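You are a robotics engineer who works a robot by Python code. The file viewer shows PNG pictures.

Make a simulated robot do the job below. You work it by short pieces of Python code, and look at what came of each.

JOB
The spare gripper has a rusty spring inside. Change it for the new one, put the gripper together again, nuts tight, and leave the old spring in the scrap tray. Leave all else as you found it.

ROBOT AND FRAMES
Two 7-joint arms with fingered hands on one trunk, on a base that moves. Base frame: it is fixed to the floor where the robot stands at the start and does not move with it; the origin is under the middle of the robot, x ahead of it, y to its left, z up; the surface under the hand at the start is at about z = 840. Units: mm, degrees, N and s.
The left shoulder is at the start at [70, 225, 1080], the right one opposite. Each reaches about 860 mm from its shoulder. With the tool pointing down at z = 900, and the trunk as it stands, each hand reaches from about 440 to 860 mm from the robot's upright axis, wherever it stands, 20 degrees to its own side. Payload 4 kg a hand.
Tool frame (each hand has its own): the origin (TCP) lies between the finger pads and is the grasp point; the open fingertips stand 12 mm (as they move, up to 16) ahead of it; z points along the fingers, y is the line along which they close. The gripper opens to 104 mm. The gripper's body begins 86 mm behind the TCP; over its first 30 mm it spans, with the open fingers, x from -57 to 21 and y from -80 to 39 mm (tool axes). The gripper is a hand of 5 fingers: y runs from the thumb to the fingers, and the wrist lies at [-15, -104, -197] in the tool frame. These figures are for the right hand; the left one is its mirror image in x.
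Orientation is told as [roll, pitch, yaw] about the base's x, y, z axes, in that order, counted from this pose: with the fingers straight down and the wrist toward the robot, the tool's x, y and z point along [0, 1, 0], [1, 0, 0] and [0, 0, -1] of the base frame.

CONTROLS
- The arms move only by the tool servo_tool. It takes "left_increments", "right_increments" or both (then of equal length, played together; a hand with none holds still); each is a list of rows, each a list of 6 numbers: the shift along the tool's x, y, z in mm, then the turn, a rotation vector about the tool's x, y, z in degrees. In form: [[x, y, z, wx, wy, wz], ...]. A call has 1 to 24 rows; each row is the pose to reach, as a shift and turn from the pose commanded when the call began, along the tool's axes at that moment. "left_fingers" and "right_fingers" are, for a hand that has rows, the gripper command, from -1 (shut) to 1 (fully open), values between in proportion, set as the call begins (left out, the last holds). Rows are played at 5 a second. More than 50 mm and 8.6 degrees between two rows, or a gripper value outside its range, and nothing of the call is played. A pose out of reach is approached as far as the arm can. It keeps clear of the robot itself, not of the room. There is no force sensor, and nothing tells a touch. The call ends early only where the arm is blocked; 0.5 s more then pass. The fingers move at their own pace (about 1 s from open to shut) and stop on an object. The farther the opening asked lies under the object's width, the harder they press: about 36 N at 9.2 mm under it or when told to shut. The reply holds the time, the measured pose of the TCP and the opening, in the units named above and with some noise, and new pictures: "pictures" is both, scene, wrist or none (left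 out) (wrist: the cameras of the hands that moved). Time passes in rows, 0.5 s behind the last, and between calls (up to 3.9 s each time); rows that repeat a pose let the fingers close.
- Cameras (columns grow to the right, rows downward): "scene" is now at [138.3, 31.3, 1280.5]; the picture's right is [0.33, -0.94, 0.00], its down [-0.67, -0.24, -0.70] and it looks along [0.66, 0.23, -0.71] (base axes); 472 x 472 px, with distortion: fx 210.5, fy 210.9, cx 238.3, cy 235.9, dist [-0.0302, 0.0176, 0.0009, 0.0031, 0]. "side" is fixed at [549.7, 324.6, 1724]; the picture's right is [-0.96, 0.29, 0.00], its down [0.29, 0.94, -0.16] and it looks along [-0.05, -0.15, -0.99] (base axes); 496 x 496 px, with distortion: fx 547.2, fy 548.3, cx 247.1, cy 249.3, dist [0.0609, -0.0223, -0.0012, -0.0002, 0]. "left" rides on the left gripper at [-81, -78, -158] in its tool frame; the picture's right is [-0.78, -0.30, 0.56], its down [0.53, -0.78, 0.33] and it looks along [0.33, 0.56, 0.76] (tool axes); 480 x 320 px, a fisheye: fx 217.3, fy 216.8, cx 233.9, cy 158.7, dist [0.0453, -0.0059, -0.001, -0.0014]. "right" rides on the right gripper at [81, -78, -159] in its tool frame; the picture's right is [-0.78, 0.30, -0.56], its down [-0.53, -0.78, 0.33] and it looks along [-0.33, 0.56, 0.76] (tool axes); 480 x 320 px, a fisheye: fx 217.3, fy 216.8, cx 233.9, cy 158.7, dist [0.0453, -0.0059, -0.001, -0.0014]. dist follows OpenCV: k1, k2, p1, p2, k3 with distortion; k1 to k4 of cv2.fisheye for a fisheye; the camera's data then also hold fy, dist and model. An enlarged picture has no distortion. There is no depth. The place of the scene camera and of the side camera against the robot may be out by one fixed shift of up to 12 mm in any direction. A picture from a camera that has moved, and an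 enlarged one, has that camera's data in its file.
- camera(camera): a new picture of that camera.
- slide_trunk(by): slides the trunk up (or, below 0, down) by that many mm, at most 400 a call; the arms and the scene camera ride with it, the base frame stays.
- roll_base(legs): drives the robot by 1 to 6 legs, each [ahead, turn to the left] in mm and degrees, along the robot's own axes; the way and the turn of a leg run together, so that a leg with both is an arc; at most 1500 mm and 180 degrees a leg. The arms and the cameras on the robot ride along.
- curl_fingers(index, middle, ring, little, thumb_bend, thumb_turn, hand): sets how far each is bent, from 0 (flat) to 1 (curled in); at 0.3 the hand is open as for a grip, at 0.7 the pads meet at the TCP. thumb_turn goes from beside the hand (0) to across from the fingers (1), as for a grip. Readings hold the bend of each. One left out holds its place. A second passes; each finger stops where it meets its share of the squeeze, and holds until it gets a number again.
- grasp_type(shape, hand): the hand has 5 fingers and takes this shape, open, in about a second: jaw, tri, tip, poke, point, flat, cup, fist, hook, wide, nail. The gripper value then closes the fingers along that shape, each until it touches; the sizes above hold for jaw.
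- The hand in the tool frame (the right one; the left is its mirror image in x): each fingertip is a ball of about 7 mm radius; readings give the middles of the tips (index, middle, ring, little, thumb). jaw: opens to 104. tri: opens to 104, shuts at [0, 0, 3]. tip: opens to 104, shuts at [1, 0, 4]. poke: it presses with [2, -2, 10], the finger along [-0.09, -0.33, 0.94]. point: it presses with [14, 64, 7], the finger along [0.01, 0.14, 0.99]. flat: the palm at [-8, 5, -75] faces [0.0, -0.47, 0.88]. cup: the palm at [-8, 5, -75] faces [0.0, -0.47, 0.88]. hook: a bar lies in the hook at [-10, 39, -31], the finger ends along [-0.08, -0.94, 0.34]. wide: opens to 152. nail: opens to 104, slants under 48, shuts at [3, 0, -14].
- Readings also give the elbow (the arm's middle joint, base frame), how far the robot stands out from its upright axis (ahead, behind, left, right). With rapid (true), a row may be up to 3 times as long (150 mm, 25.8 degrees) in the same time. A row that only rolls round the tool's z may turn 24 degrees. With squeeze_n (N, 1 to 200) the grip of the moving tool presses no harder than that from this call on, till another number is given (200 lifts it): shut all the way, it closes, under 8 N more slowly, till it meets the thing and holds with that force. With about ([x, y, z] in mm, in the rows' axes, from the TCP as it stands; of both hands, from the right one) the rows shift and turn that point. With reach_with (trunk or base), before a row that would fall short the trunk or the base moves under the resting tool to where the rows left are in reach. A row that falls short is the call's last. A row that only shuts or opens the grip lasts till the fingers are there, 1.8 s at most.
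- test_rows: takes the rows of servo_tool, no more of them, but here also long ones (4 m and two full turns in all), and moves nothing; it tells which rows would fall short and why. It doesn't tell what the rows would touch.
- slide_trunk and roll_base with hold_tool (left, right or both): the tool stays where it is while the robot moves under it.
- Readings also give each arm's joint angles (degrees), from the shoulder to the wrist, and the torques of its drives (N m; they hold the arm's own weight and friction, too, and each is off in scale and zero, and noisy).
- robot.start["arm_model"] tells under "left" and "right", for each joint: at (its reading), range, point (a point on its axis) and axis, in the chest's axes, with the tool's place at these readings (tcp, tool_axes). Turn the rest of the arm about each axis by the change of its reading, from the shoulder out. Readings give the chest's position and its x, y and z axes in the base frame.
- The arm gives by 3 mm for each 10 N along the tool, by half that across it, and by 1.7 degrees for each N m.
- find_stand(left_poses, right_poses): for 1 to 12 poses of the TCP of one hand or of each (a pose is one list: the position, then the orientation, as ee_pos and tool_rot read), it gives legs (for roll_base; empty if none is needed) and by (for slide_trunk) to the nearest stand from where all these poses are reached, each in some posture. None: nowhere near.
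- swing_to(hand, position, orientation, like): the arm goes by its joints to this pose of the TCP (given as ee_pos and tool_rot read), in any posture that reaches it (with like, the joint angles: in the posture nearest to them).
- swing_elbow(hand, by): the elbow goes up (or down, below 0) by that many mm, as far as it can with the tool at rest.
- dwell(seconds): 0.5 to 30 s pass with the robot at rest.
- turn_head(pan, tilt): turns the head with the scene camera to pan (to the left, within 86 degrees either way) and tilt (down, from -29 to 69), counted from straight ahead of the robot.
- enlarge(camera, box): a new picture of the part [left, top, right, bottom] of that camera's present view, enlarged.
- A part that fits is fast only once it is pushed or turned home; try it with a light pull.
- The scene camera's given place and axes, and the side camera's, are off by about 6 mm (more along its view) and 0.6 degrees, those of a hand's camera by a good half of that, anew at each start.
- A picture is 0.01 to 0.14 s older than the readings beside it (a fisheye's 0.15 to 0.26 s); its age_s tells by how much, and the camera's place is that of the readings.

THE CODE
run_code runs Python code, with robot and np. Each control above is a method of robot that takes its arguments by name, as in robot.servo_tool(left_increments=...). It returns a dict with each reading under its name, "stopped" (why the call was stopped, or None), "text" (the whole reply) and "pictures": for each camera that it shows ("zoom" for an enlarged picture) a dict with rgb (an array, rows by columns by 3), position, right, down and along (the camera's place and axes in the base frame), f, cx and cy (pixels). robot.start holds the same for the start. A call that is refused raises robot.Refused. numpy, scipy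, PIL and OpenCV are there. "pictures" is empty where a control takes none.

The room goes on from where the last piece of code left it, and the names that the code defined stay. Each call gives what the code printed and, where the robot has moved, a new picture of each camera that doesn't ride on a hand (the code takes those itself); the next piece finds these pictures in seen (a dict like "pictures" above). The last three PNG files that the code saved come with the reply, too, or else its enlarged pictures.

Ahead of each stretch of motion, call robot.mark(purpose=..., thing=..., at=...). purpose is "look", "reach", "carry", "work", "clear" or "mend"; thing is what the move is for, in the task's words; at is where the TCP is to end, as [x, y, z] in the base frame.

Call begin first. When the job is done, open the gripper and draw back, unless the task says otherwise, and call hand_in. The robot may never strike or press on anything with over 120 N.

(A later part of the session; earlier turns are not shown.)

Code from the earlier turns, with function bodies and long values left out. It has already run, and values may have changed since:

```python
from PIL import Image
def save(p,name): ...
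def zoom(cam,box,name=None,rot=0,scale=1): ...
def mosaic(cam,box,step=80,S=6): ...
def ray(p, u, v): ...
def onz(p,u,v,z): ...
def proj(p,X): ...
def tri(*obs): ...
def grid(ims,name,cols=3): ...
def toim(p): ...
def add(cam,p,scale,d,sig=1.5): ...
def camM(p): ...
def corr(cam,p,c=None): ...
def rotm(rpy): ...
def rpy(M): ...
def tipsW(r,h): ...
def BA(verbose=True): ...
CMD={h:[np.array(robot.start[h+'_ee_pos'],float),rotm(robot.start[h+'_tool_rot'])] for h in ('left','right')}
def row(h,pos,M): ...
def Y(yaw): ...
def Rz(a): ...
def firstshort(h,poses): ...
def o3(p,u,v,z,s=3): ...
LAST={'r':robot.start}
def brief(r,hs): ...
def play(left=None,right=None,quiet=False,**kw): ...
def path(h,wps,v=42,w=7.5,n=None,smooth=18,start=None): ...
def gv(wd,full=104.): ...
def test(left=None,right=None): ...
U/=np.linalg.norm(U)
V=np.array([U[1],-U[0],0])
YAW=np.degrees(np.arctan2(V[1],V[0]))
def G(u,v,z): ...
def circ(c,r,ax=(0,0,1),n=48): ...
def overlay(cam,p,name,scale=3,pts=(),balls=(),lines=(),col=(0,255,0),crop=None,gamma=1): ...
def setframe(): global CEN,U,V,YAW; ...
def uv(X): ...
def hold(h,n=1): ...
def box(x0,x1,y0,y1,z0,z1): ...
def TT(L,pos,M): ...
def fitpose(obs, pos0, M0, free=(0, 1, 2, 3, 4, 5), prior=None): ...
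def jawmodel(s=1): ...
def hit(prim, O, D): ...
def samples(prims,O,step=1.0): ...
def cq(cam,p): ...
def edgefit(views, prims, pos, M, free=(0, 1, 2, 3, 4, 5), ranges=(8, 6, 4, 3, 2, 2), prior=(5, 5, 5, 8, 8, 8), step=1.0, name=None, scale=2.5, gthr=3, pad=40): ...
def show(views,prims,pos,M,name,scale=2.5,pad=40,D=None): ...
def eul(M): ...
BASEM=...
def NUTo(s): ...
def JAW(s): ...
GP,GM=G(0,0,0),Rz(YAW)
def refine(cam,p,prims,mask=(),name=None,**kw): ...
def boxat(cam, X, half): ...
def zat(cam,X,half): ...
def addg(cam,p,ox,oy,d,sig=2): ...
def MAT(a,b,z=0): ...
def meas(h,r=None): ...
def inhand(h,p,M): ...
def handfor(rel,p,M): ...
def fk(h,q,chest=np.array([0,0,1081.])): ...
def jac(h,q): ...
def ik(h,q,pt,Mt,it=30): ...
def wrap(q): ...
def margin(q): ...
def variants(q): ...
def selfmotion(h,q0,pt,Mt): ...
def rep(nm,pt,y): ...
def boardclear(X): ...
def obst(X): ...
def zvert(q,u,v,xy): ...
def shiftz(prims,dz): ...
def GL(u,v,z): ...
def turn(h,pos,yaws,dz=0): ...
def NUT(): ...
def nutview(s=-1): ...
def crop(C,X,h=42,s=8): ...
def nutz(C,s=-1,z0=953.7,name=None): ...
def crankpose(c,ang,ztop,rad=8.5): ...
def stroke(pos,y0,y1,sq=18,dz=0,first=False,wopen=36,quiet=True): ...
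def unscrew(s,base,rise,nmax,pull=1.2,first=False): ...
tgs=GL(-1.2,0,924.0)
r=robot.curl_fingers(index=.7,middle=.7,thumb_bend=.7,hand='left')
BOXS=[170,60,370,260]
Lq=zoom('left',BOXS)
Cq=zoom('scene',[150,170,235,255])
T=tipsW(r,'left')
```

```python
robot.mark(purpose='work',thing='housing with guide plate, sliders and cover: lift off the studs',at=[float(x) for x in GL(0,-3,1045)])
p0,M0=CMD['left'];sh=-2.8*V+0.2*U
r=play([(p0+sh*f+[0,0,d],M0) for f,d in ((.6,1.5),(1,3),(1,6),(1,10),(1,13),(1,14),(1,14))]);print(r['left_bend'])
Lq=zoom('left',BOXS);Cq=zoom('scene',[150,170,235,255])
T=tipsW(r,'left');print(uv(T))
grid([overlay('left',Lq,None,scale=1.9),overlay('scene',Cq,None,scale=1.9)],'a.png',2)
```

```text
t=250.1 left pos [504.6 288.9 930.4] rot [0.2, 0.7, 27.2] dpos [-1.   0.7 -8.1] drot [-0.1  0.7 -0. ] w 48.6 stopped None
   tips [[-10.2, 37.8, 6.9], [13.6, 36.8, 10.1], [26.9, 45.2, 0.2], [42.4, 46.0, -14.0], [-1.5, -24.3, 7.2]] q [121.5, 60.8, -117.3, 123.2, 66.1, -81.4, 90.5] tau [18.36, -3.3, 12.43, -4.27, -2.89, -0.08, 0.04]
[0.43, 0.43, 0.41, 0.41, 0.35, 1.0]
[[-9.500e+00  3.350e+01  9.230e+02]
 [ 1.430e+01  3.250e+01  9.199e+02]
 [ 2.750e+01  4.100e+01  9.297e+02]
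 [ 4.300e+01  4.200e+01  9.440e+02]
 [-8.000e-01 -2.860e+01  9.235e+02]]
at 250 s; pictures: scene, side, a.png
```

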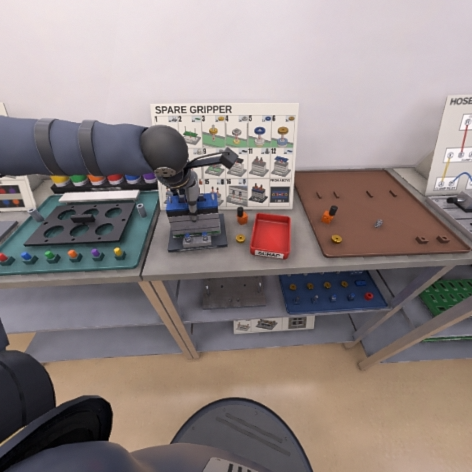

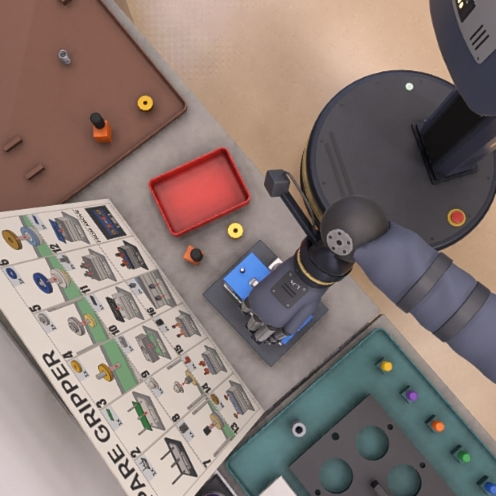

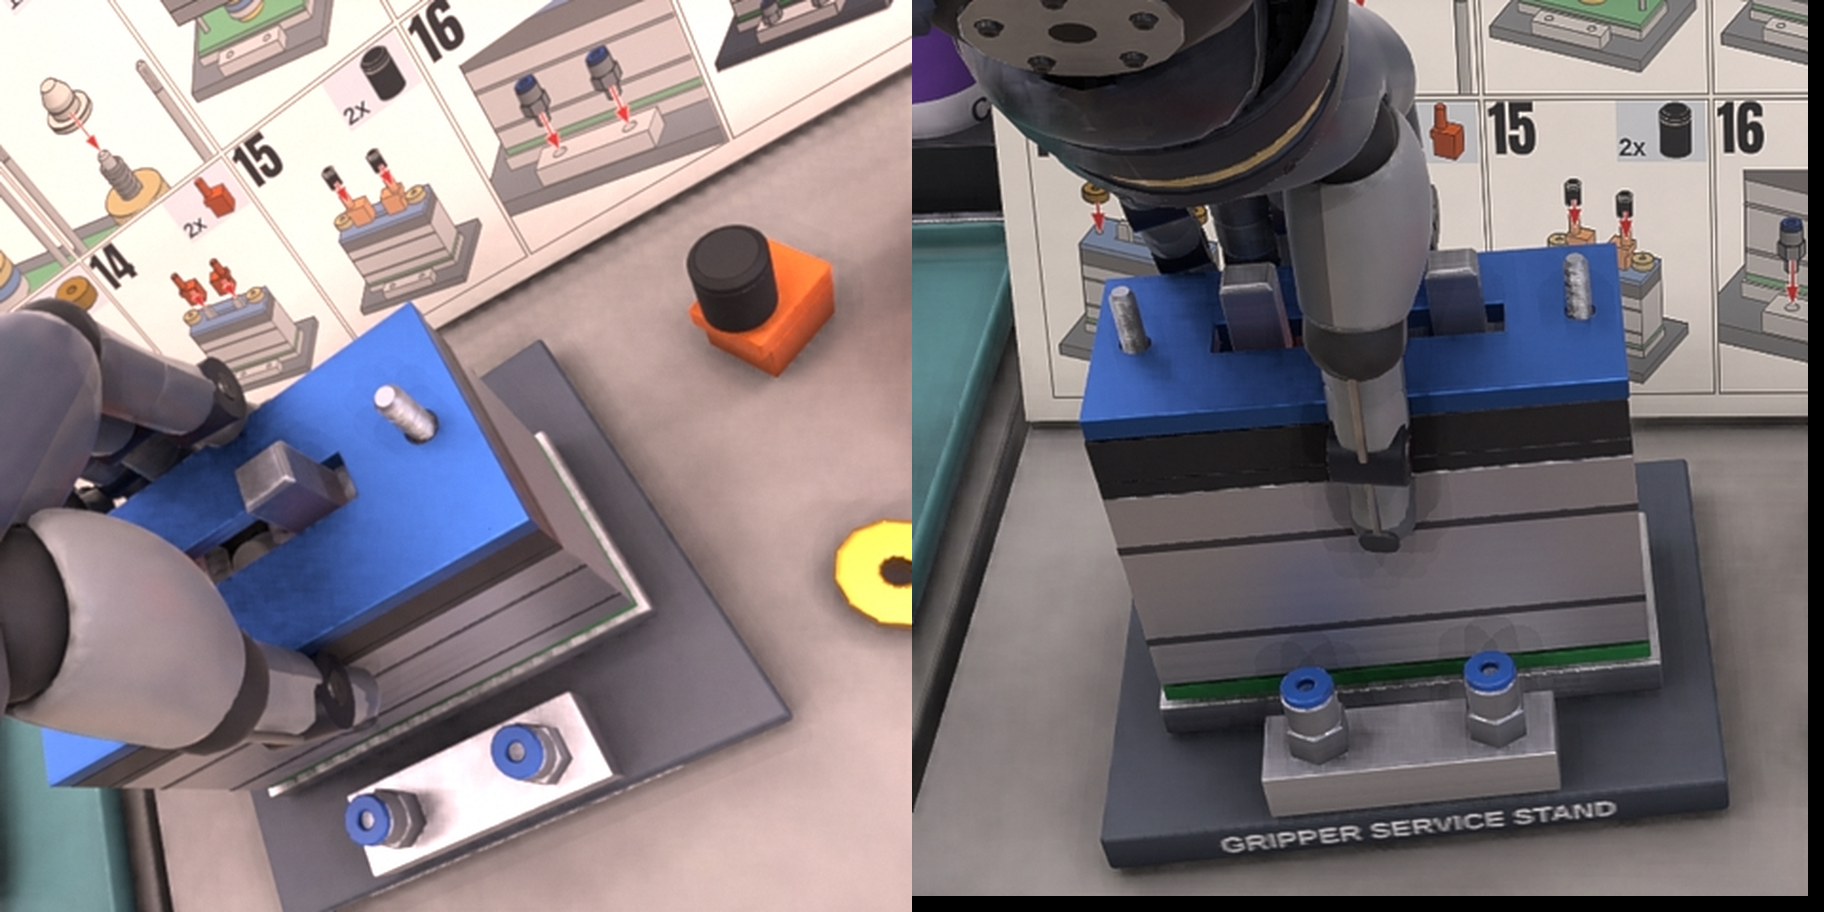

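```python
def wrench(h,r,tau0,frame=None):
    q=np.array(r[h+'_joint angles']);p,M,pts,ax=fk(h,q)
    J=np.vstack([np.cross(ax,p-pts).T/1000,ax.T])
    d=np.array(r[h+'_joint torques'])-np.array(tau0)
    W=np.diag(1/np.array([.8,.8,.5,.5,.2,.2,.06]))
    A=np.vstack([W@J.T,np.diag([1/100]*3+[1/.7]*3)]);F=np.linalg.lstsq(A,np.r_[W@d,np.zeros(6)],rcond=None)[0]
    B=np.array([U,V,[0,0,1]]);return (B@F[:3]).round(1),(B@F[3:]).round(2)
tau0=[11.4,-3.9,6.85,-1.8,-0.83,0.12,-0.04]
print('force by hand (u,v,z), moment',wrench('left',LAST['r'],tau0))
print(wrench('left',{'left_joint angles':[120.9,60.7,-118.0,122.9,64.5,-80.3,91.0],'left_joint torques':[10.66,-3.59,5.52,-3.44,-1.76,0.02,0.05]},tau0))
Lz=zoom('left',[205,140,305,240],'a.png',scale=2.5);Sz=zoom('side',[222,252,314,344],'b.png',scale=2)
```

```text
force by hand (u,v,z), moment (array([ 2.4,  2.6, 16.3]), array([ 0.08, -0.14, -0.11]))
(array([-0.7,  6. , -4.8]), array([-0.26,  0.07,  0.1 ]))
at 250 s; pictures: a.png, b.png
```

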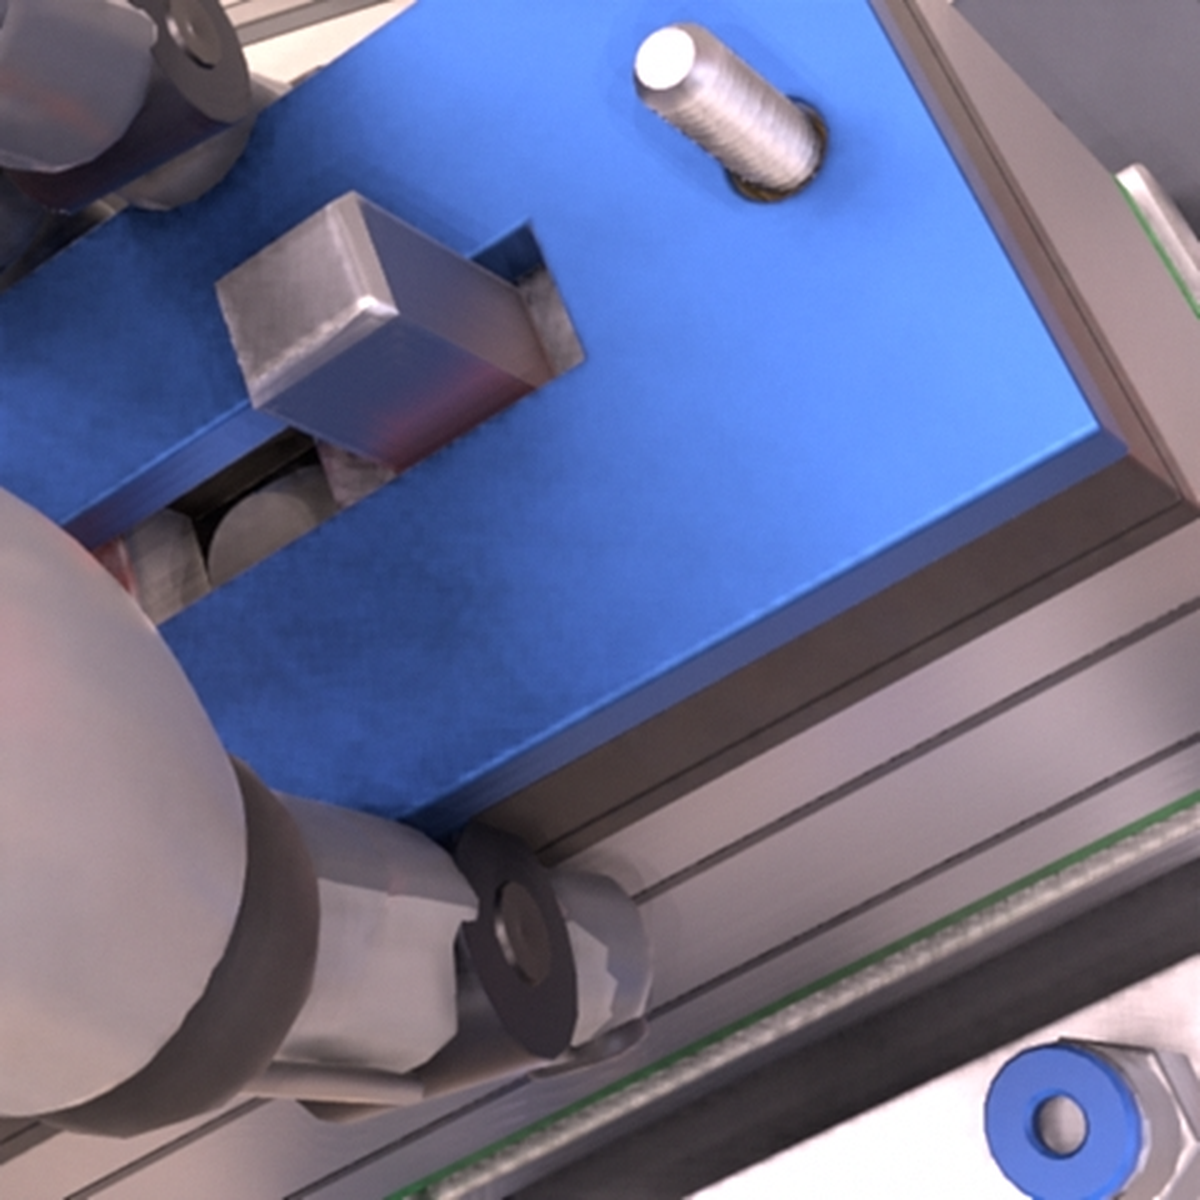

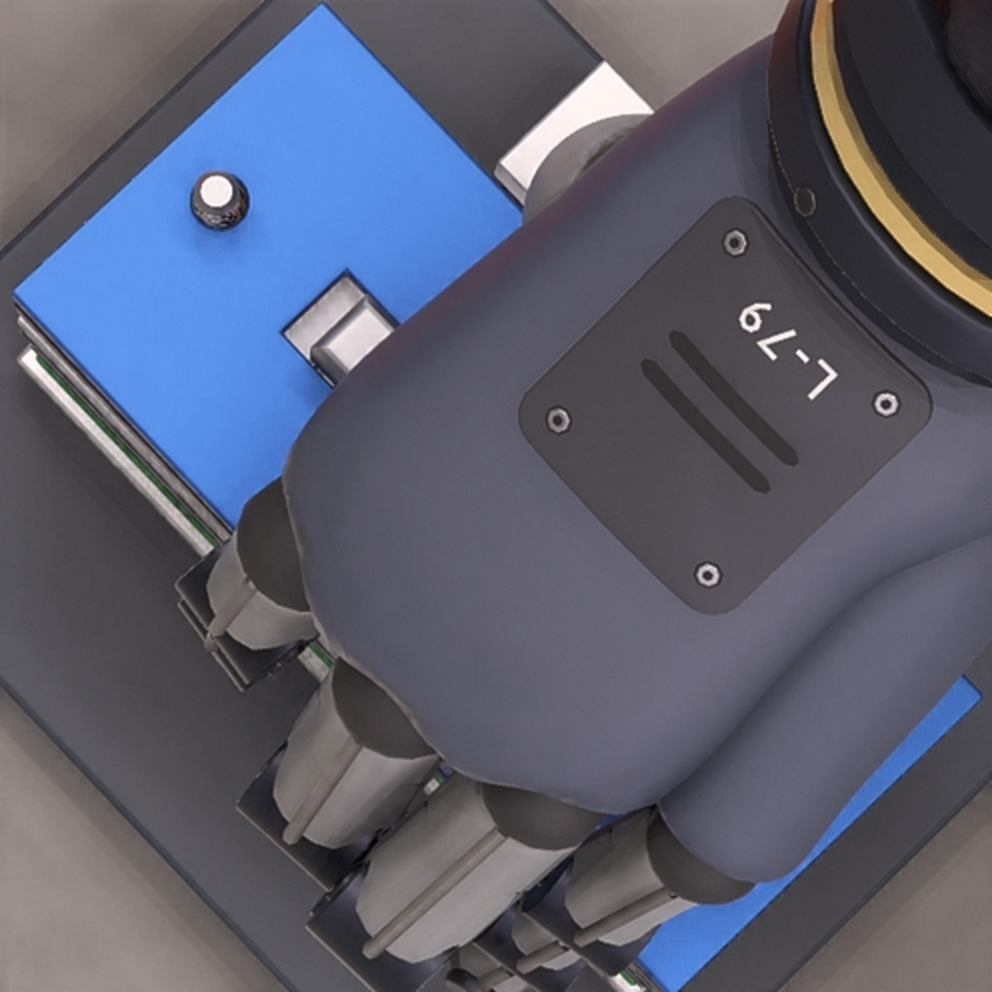

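```python
p0,M0=CMD['left']
r=play([(p0+[0,0,d],M0) for d in (2,4,6,6)]);print(r['left_bend'],wrench('left',r,tau0))
Lq=zoom('left',BOXS);Cq=zoom('scene',[150,170,235,255])
grid([overlay('left',Lq,None,scale=1.9),overlay('scene',Cq,None,scale=1.9)],'a.png',2)
```

```text
t=251.0 left pos [504.  288.3 936.3] rot [0.2, 0.7, 27.2] dpos [-1.6  0.1 -8.2] drot [-0.1  0.7 -0. ] w 48.5 stopped None
   tips [[-10.2, 37.8, 6.9], [13.6, 36.8, 10.1], [26.9, 45.2, 0.2], [42.4, 46.0, -14.0], [-1.5, -24.3, 7.2]] q [121.9, 60.8, -116.8, 122.9, 66.8, -81.8, 89.8] tau [18.81, -3.75, 12.62, -4.88, -3.1, -0.17, 0.03]
[0.43, 0.43, 0.41, 0.41, 0.35, 1.0] (array([ 1.6,  3.9, 17.2]), array([ 0.21,  0.11, -0.  ]))
at 251 s; pictures: scene, side, a.png
```

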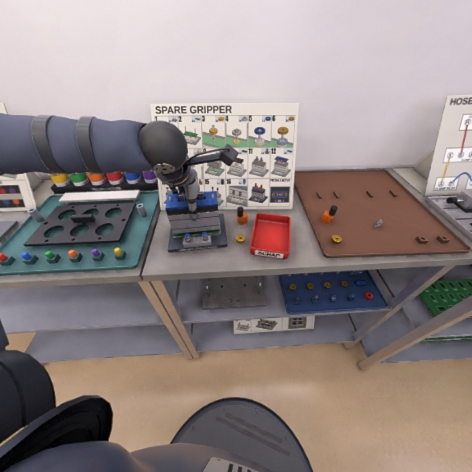

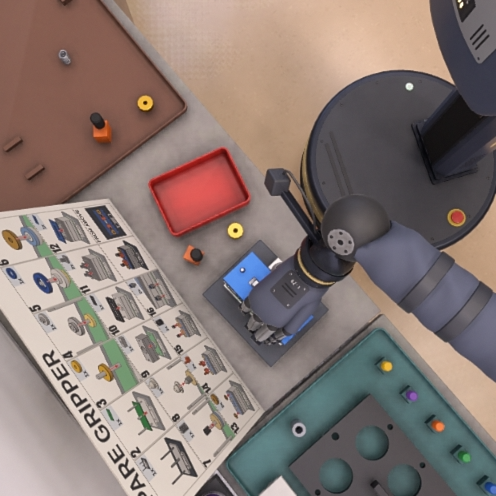

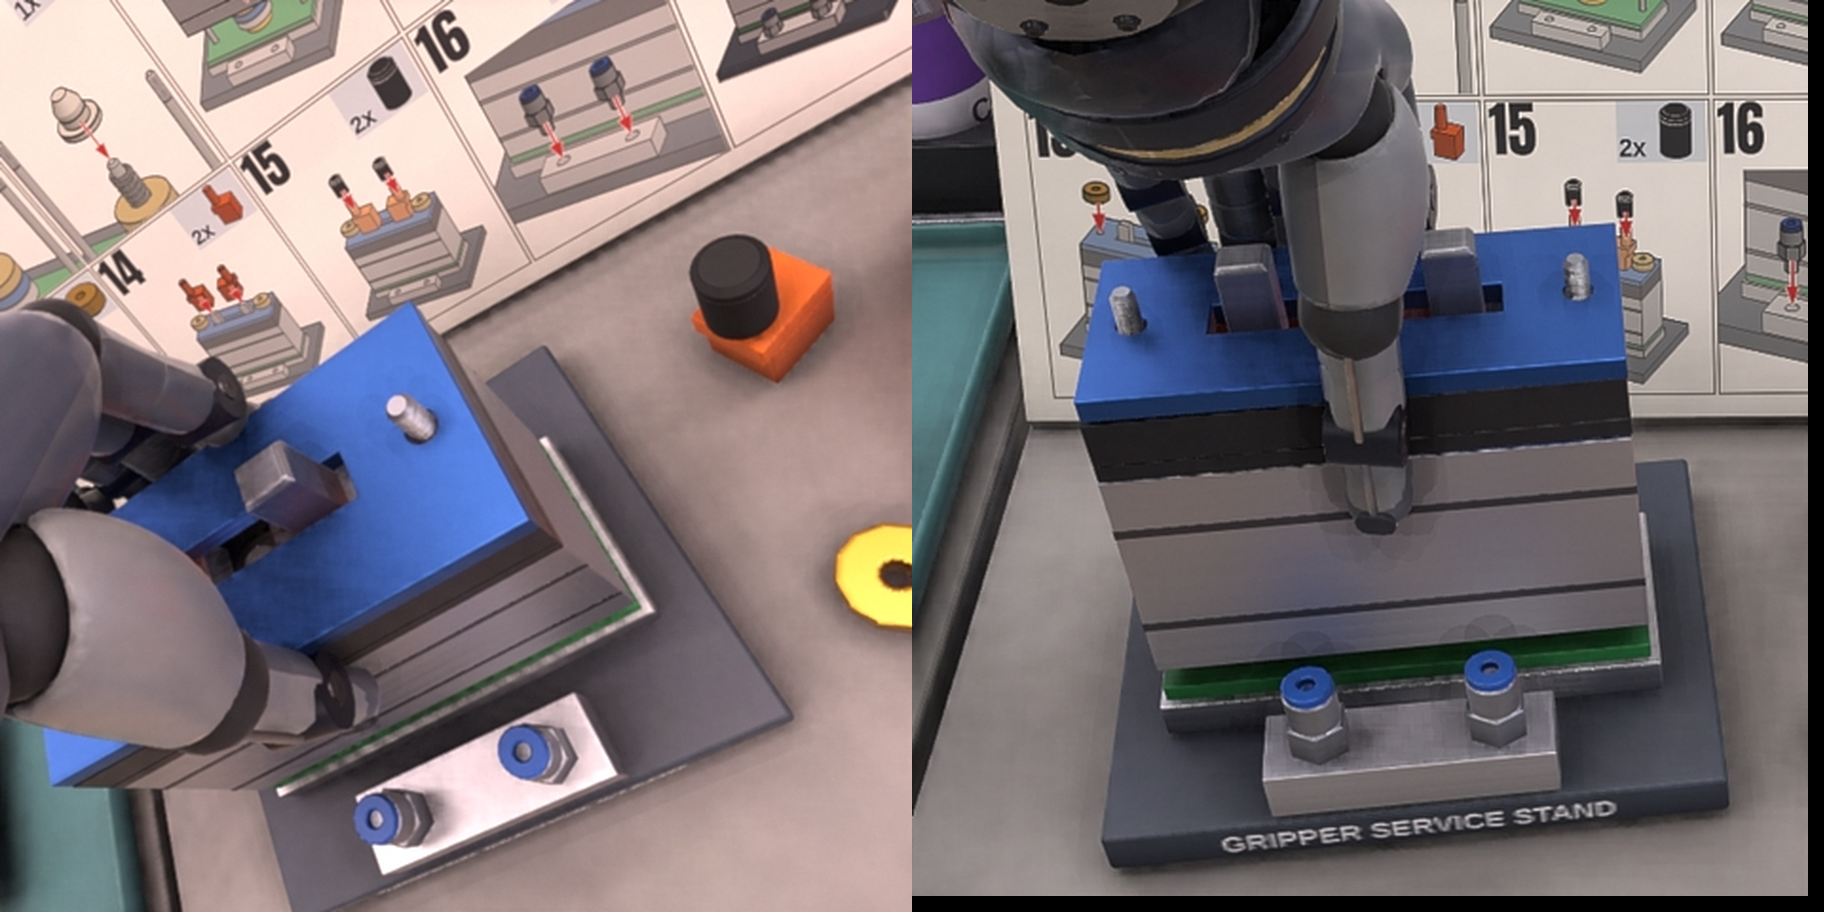

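```python
p0,M0=CMD['left']
r=play([(p0+[0,0,d],M0) for d in (3,9,17,26,35,43,48,50)]);print(r['left_bend'],wrench('left',r,tau0))
Lq=zoom('left',BOXS);Cq=zoom('scene',[145,150,240,245])
grid([overlay('left',Lq,None,scale=1.9),overlay('scene',Cq,None,scale=1.9)],'a.png',2)
```

```text
t=253.0 left pos [505.  289.  991.6] rot [0.2, 0.8, 27.3] dpos [-0.6  0.8 -2.9] drot [-0.2  0.8  0.1] w 48.9 stopped None
   tips [[-10.2, 37.8, 6.9], [13.6, 36.8, 10.1], [28.6, 45.1, -0.4], [42.4, 46.0, -14.0], [0.8, -25.2, 6.6]] q [128.0, 59.9, -113.7, 119.9, 74.5, -85.9, 84.7] tau [18.3, -5.39, 12.1, -5.19, -2.93, 0.46, 0.14]
[0.43, 0.43, 0.41, 0.41, 0.35, 1.0] (array([-2.4,  4.8, 15.6]), array([0.36, 0.47, 0.22]))
at 253 s; pictures: scene, side, a.png
```

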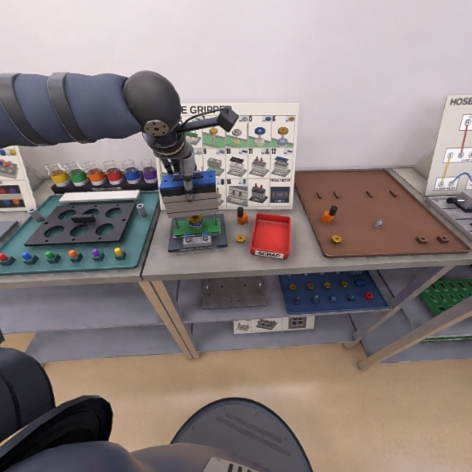

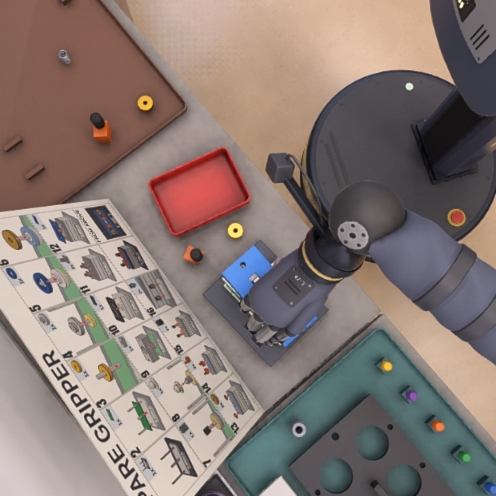

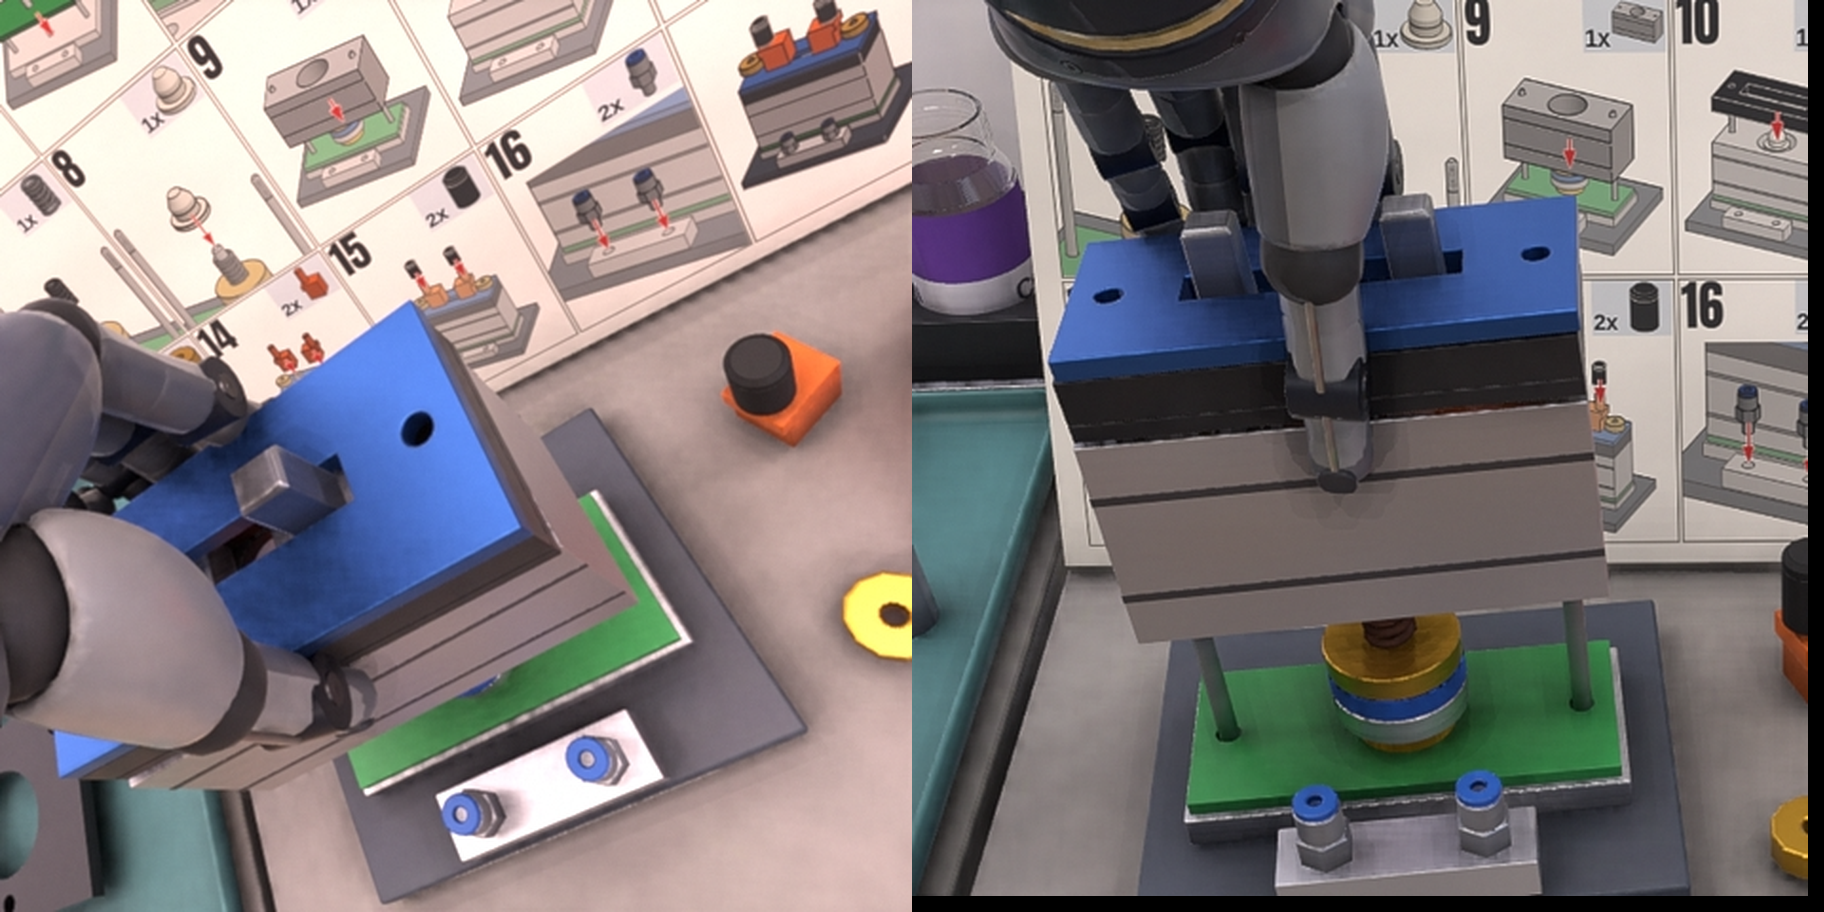

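```python
p0,M0=CMD['left']
r=play([(p0+[0,0,d],M0) for d in (3,9,17,25,32,38,43,48,52,54,55)]);print(r['left_bend'],wrench('left',r,tau0))
ST_exit=[CMD['left'][0].copy(),CMD['left'][1].copy()];r_exit=r
Lx=zoom('left',BOXS);Cx=zoom('scene',[135,130,245,240])
grid([overlay('left',Lx,None,scale=1.9),overlay('scene',Cx,None,scale=1.9)],'a.png',2)
```

```text
t=256.3 left pos [ 505.   289.  1050.1] rot [0.0, 0.3, 27.2] dpos [-0.6  0.8  0.6] drot [-0.1  0.3 -0. ] w 48.9 stopped None
   tips [[-11.1, 38.3, 6.9], [13.2, 39.2, 10.4], [28.6, 45.1, -0.4], [42.4, 46.0, -14.0], [1.4, -24.0, 6.2]] q [133.2, 58.0, -110.2, 115.4, 80.7, -90.2, 80.0] tau [17.36, -6.14, 11.39, -4.88, -2.16, 0.52, 0.11]
[0.43, 0.42, 0.41, 0.41, 0.35, 1.0] (array([-3.5,  2.9, 15.1]), array([0.69, 0.67, 0.33]))
at 256 s; pictures: scene, side, a.png
```

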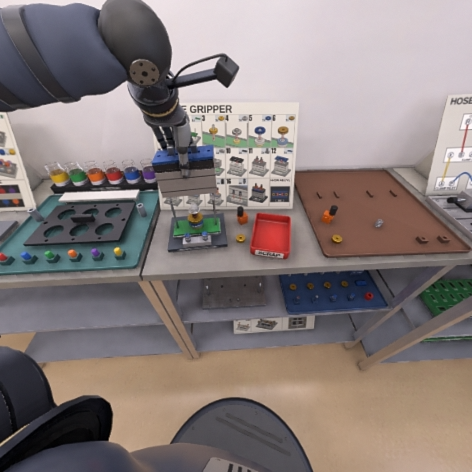

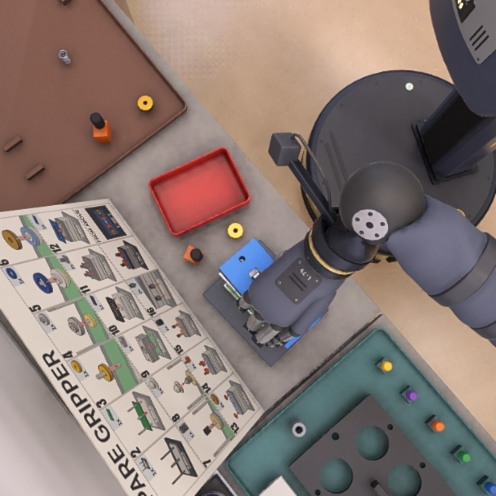

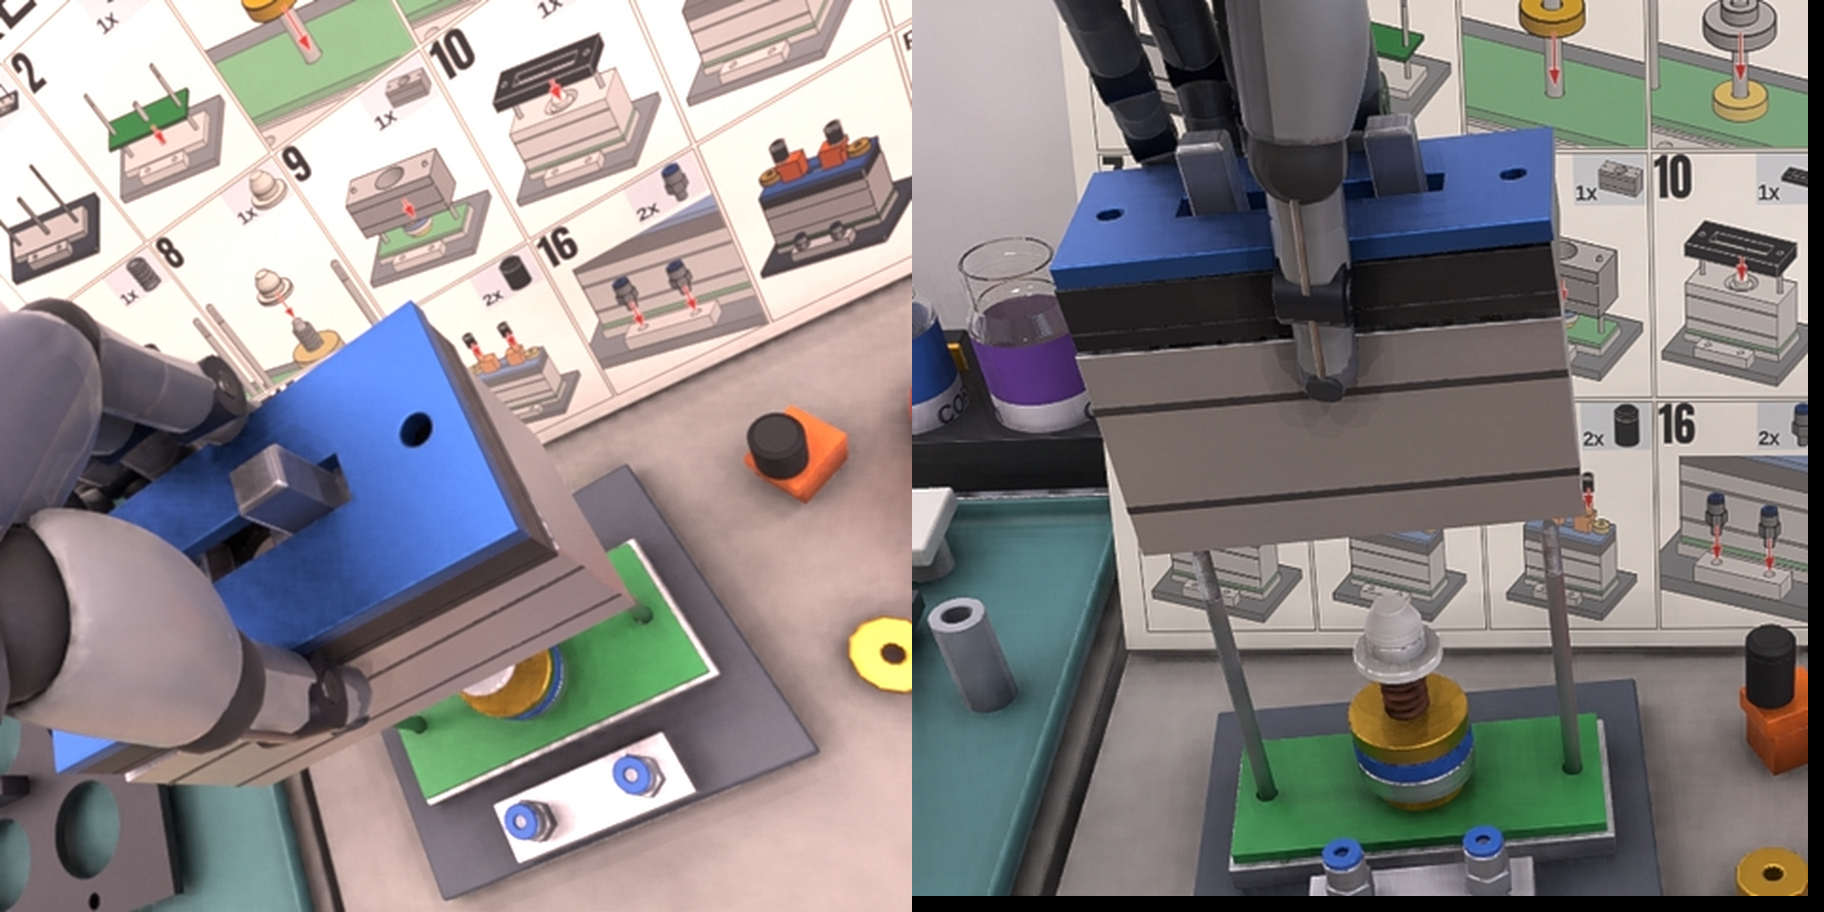

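```python
BASE2=BASEM+[('b',-29.2,29.2,-63.5,63.5,854,864.5,'n'),('b',-27.7,27.7,-61.9,61.9,864.5,868),('c',0,52,3,868,968.7),('c',0,-52,3,868,968.7),('c',0,0,19.5,875,905,'n')]
HOUS=[('b',-27.7,27.7,-61.9,61.9,0,63),('b',-27.7,27.7,-61.9,61.9,63,85.7,'n')]
refine('scene',Cx,BASE2+[('b',-27.7,27.7,-61.9,61.9,988,1073,'n')],name='b.png')
refine('left',Lx,BASE2+[('b',-27.7,27.7,-61.9,61.9,988,1073,'n')],name='c.png')
smask=[[(0,0),(420,560),(600,1050),(600,1180),(400,1260),(0,1260)]]
p,M,i=edgefit([('left',Lx,smask),('scene',Cx)],HOUS,G(0,0,988),GM,ranges=(8,6,4,3,2,2),name='a.png',scale=2);print(uv(p),eul(GM.T@M),i)
```

```text
refine scene object seen shifted by (u,v,z) [ 0.1 -2.1  1. ] rot [ 0.9  -1.04  0.1 ] n=1040 med=0.28
refine left object seen shifted by (u,v,z) [-1.9  1.2  1.6] rot [-1.26  1.69 -1.35] n=807 med=0.73
[-3.000e-01 -2.600e+00  9.947e+02] [-1.2 -2.5  0.6] n=604 med=0.25
at 256 s; pictures: b.png, c.png, a.png
```

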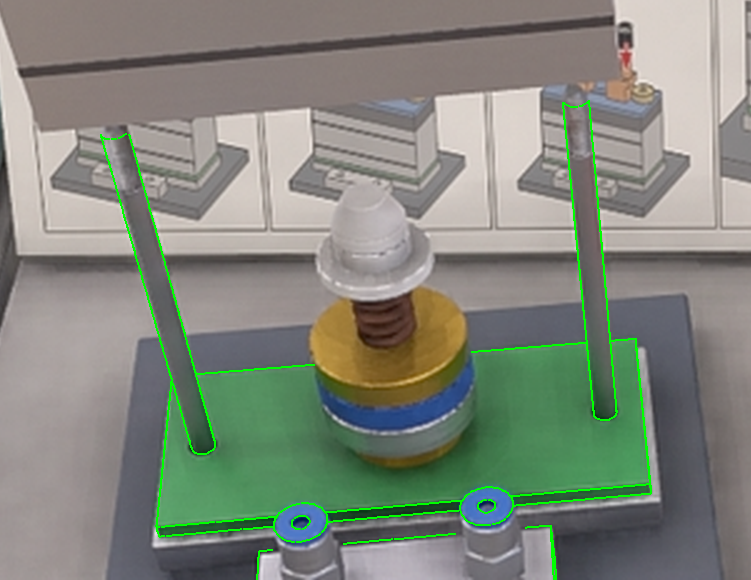

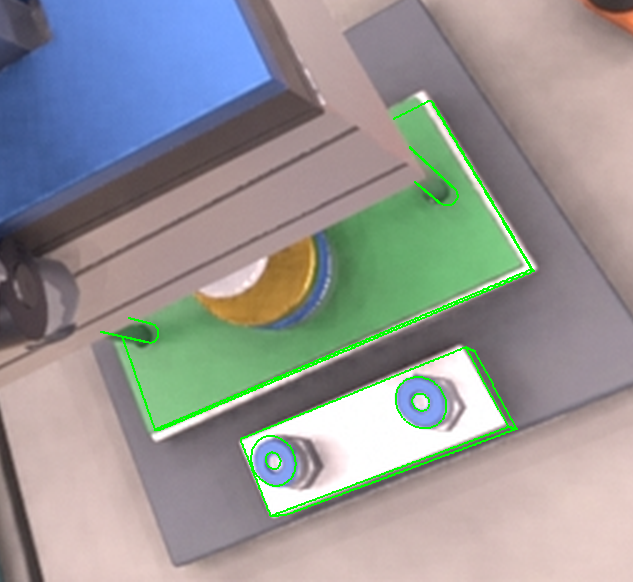

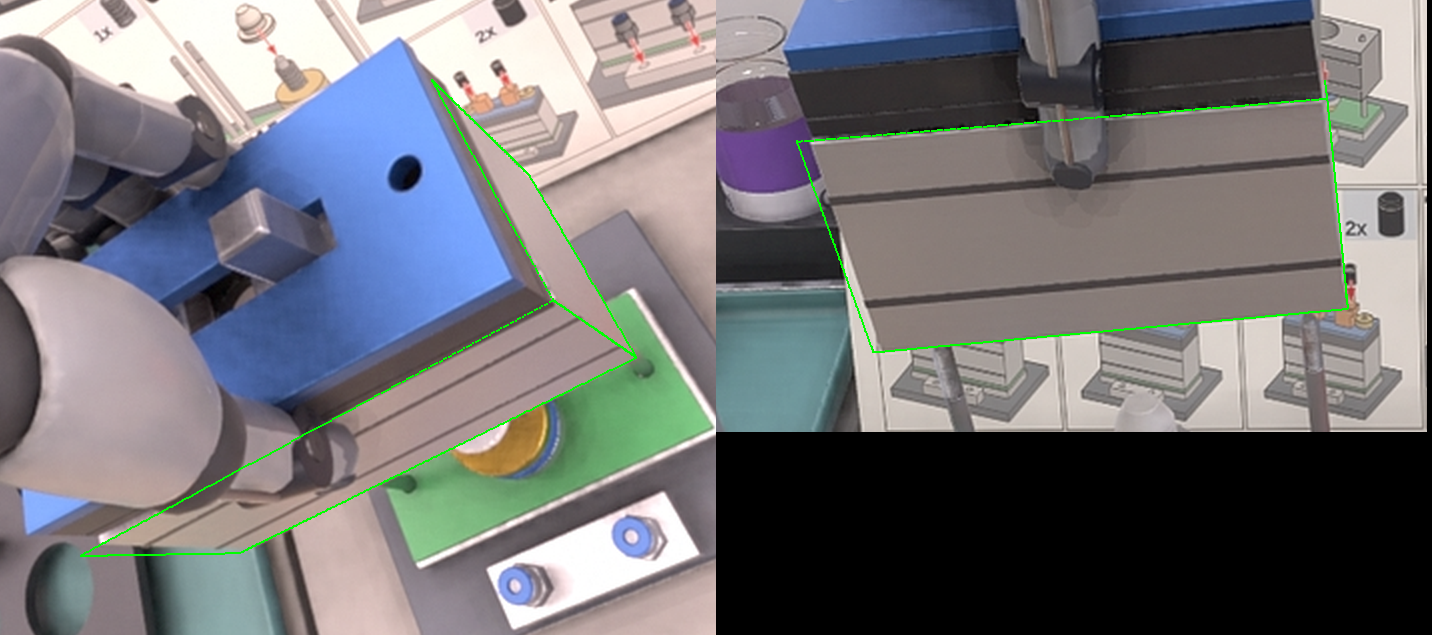

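```python
p0,M0=CMD['left']
park=p0+190*U-30*V
pr=path('right',[(np.array([490,-60,1060]),15),(np.array([510,150,1040]),40)],v=44)
pl=path('left',[(park,YAW)],v=22,n=len(pr)-2)
t=test(pl,pr);print(t[:300])
assert 'short' not in t
robot.mark(purpose='carry',thing='housing with plates held aside; right hand toward the cap',at=[float(x) for x in park])
r=robot.grasp_type(shape='tip',hand='right')
r=play(pl,pr,right_fingers=gv(44))
Lq=zoom('left',BOXS);save(Lq,'c.png')
S30=zoom('side',[222,252,314,344],'a.png',scale=2)
C30=zoom('scene',[165,185,230,250],'b.png',scale=2.5)
```

```text
13 every row is in reach
every row is in reach
left fingertips at the last pose, as now bent (base frame): [[432.0, 451.0, 1043.0], [420.0, 474.0, 1039.0], [419.0, 489.0, 1050.0], [414.0, 502.0, 1064.0], [370.0, 433.0, 1044.0]]
right fingertips at the last pose, as now bent (base frame): [[550.0, 192.0, 1037.0], [561.0, 180
t=260.9 left pos [ 392.   443.8 1048.9] rot [0.0, 0.3, 27.2] dpos [-0.1  0.3 -0.6] drot [-0.1  0.3 -0. ] w 48.9 stopped None
   tips [[-11.1, 38.3, 6.9], [13.2, 39.2, 10.4], [28.6, 45.1, -0.4], [42.4, 46.0, -14.0], [1.4, -24.0, 6.2]] q [141.3, 92.8, -103.7, 124.6, 77.8, -101.8, 52.5] tau [9.43, -11.35, 10.51, -2.43, -1.66, 1.58, 0.12]
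t=260.9 right pos [ 509.3  149.6 1039. ] rot [0.2, 0.4, 40.0] dpos [-0.7 -0.4 -1. ] drot [-0.1  0.4 -0. ] w 41.5 stopped None
   tips [[-0.2, 28.9, 4.2], [-8.2, -5.0, -46.6], [-25.2, -7.5, -55.3], [-36.6, -8.2, -61.8], [0.4, -29.9, 2.3]] q [106.4, 4.3, -81.8, 85.3, -99.8, 73.6, -134.8] tau [16.15, 3.13, 6.97, -3.72, -0.32, -0.31, 0.06]
at 261 s; pictures: scene, side, c.png, a.png, b.png
```

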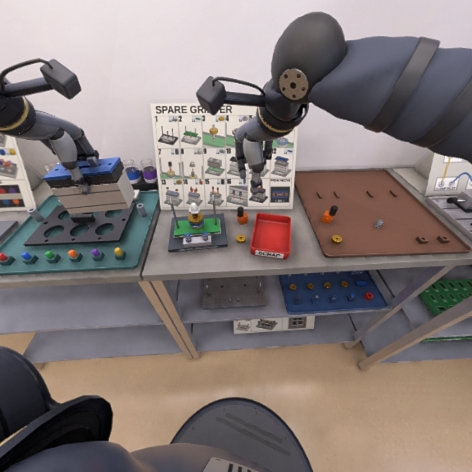

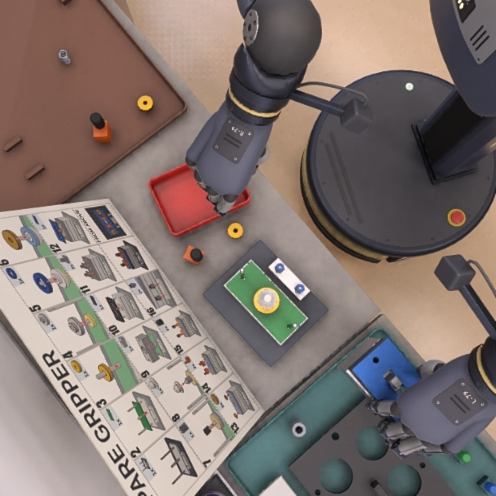

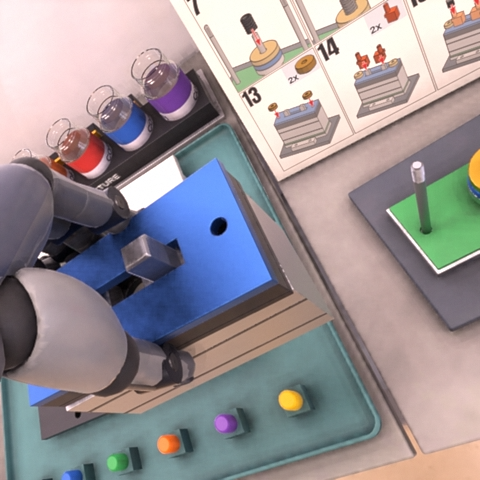

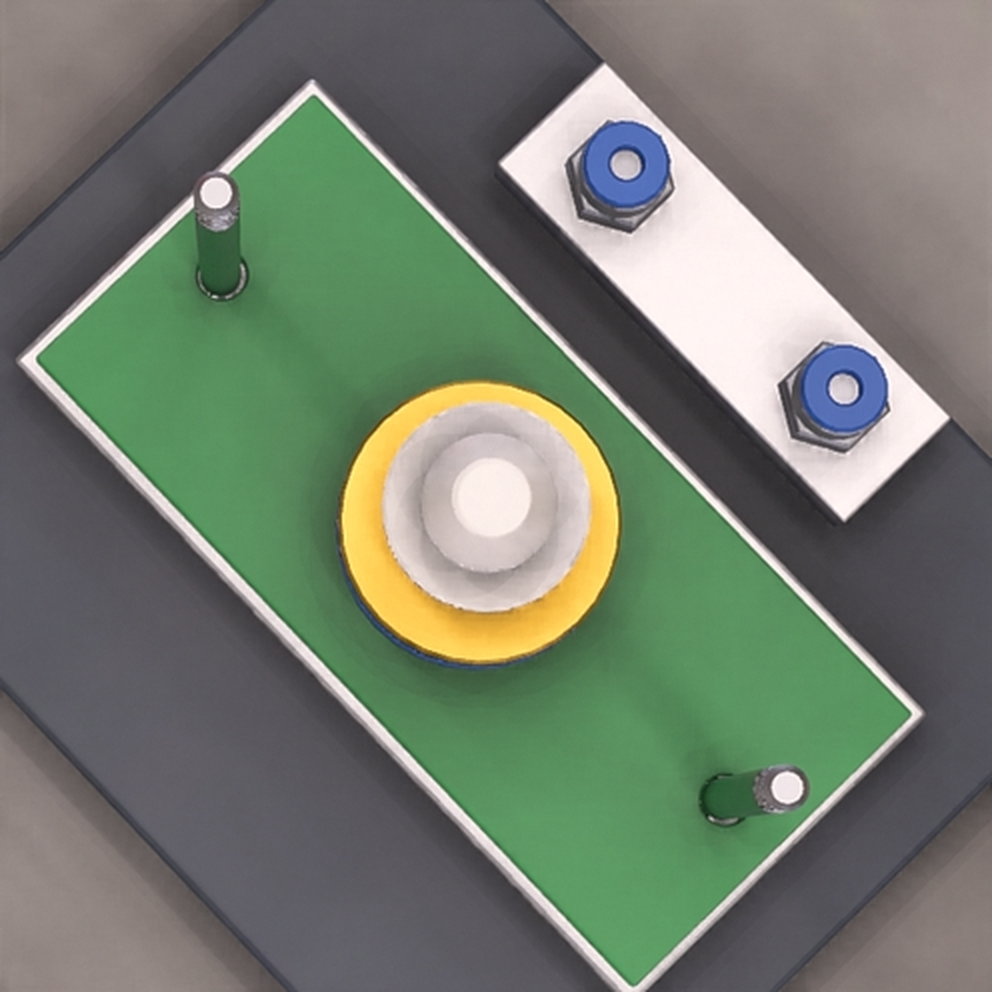

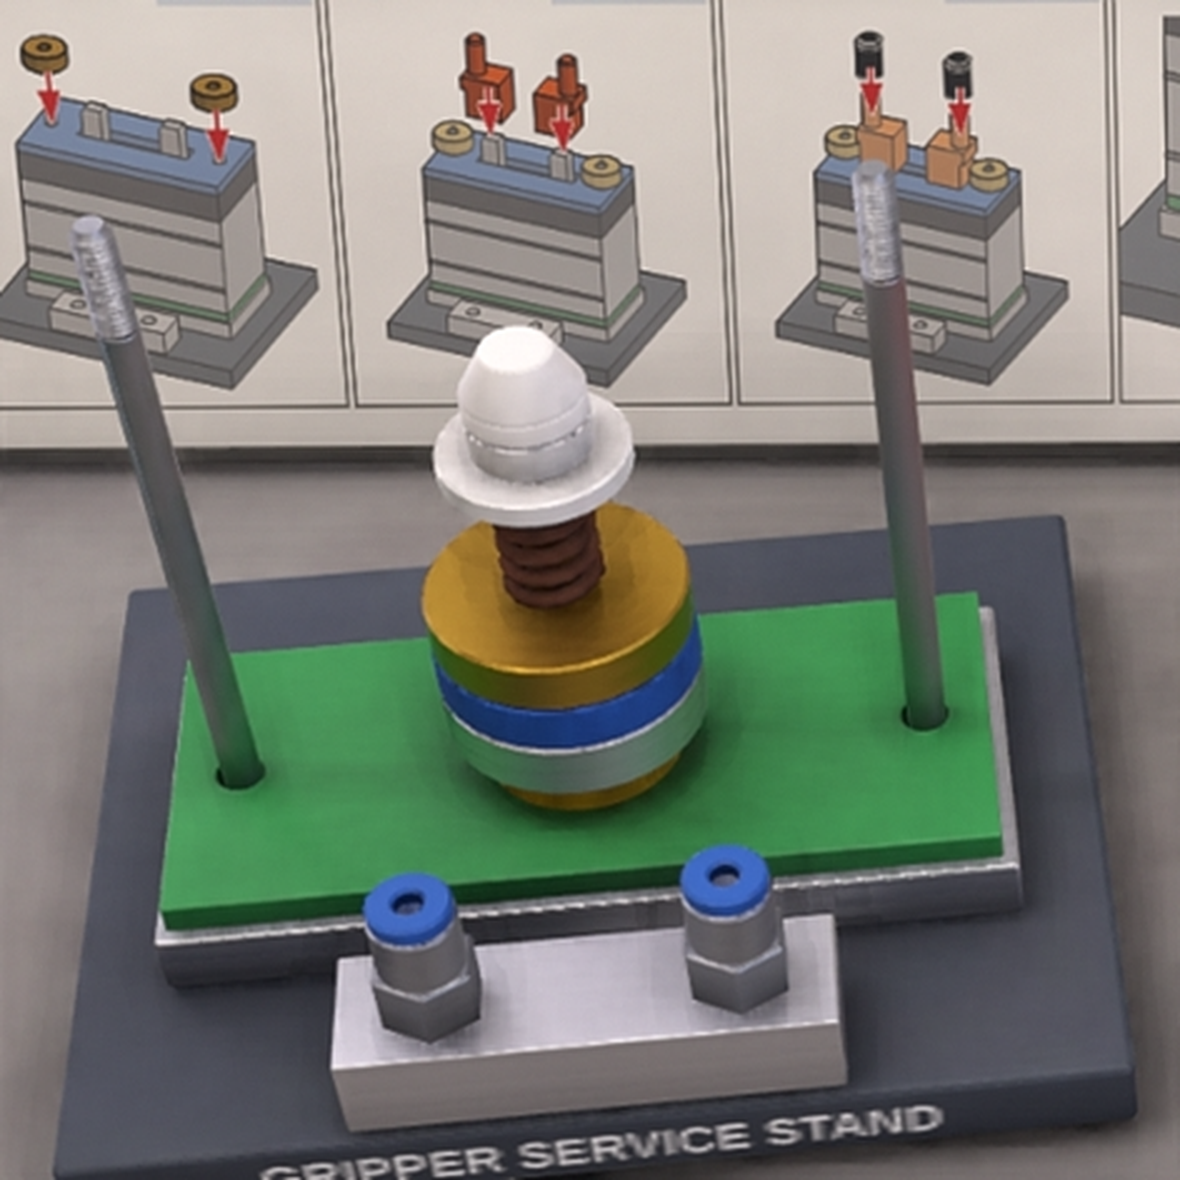

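```python
L30=zat('left',G(0,0,910),52);R30=zat('right',G(0,0,910),62)
toim(L30).resize((1440,1440),Image.LANCZOS).save('a.png');toim(R30).resize((1440,1440),Image.LANCZOS).save('b.png')
r30=LAST['r']
R30f=zoom('right',[150,120,270,240]);toim(R30f).resize((1440,1440),Image.LANCZOS).save('c.png')
```

```text
at 261 s; pictures: a.png, b.png, c.png
```

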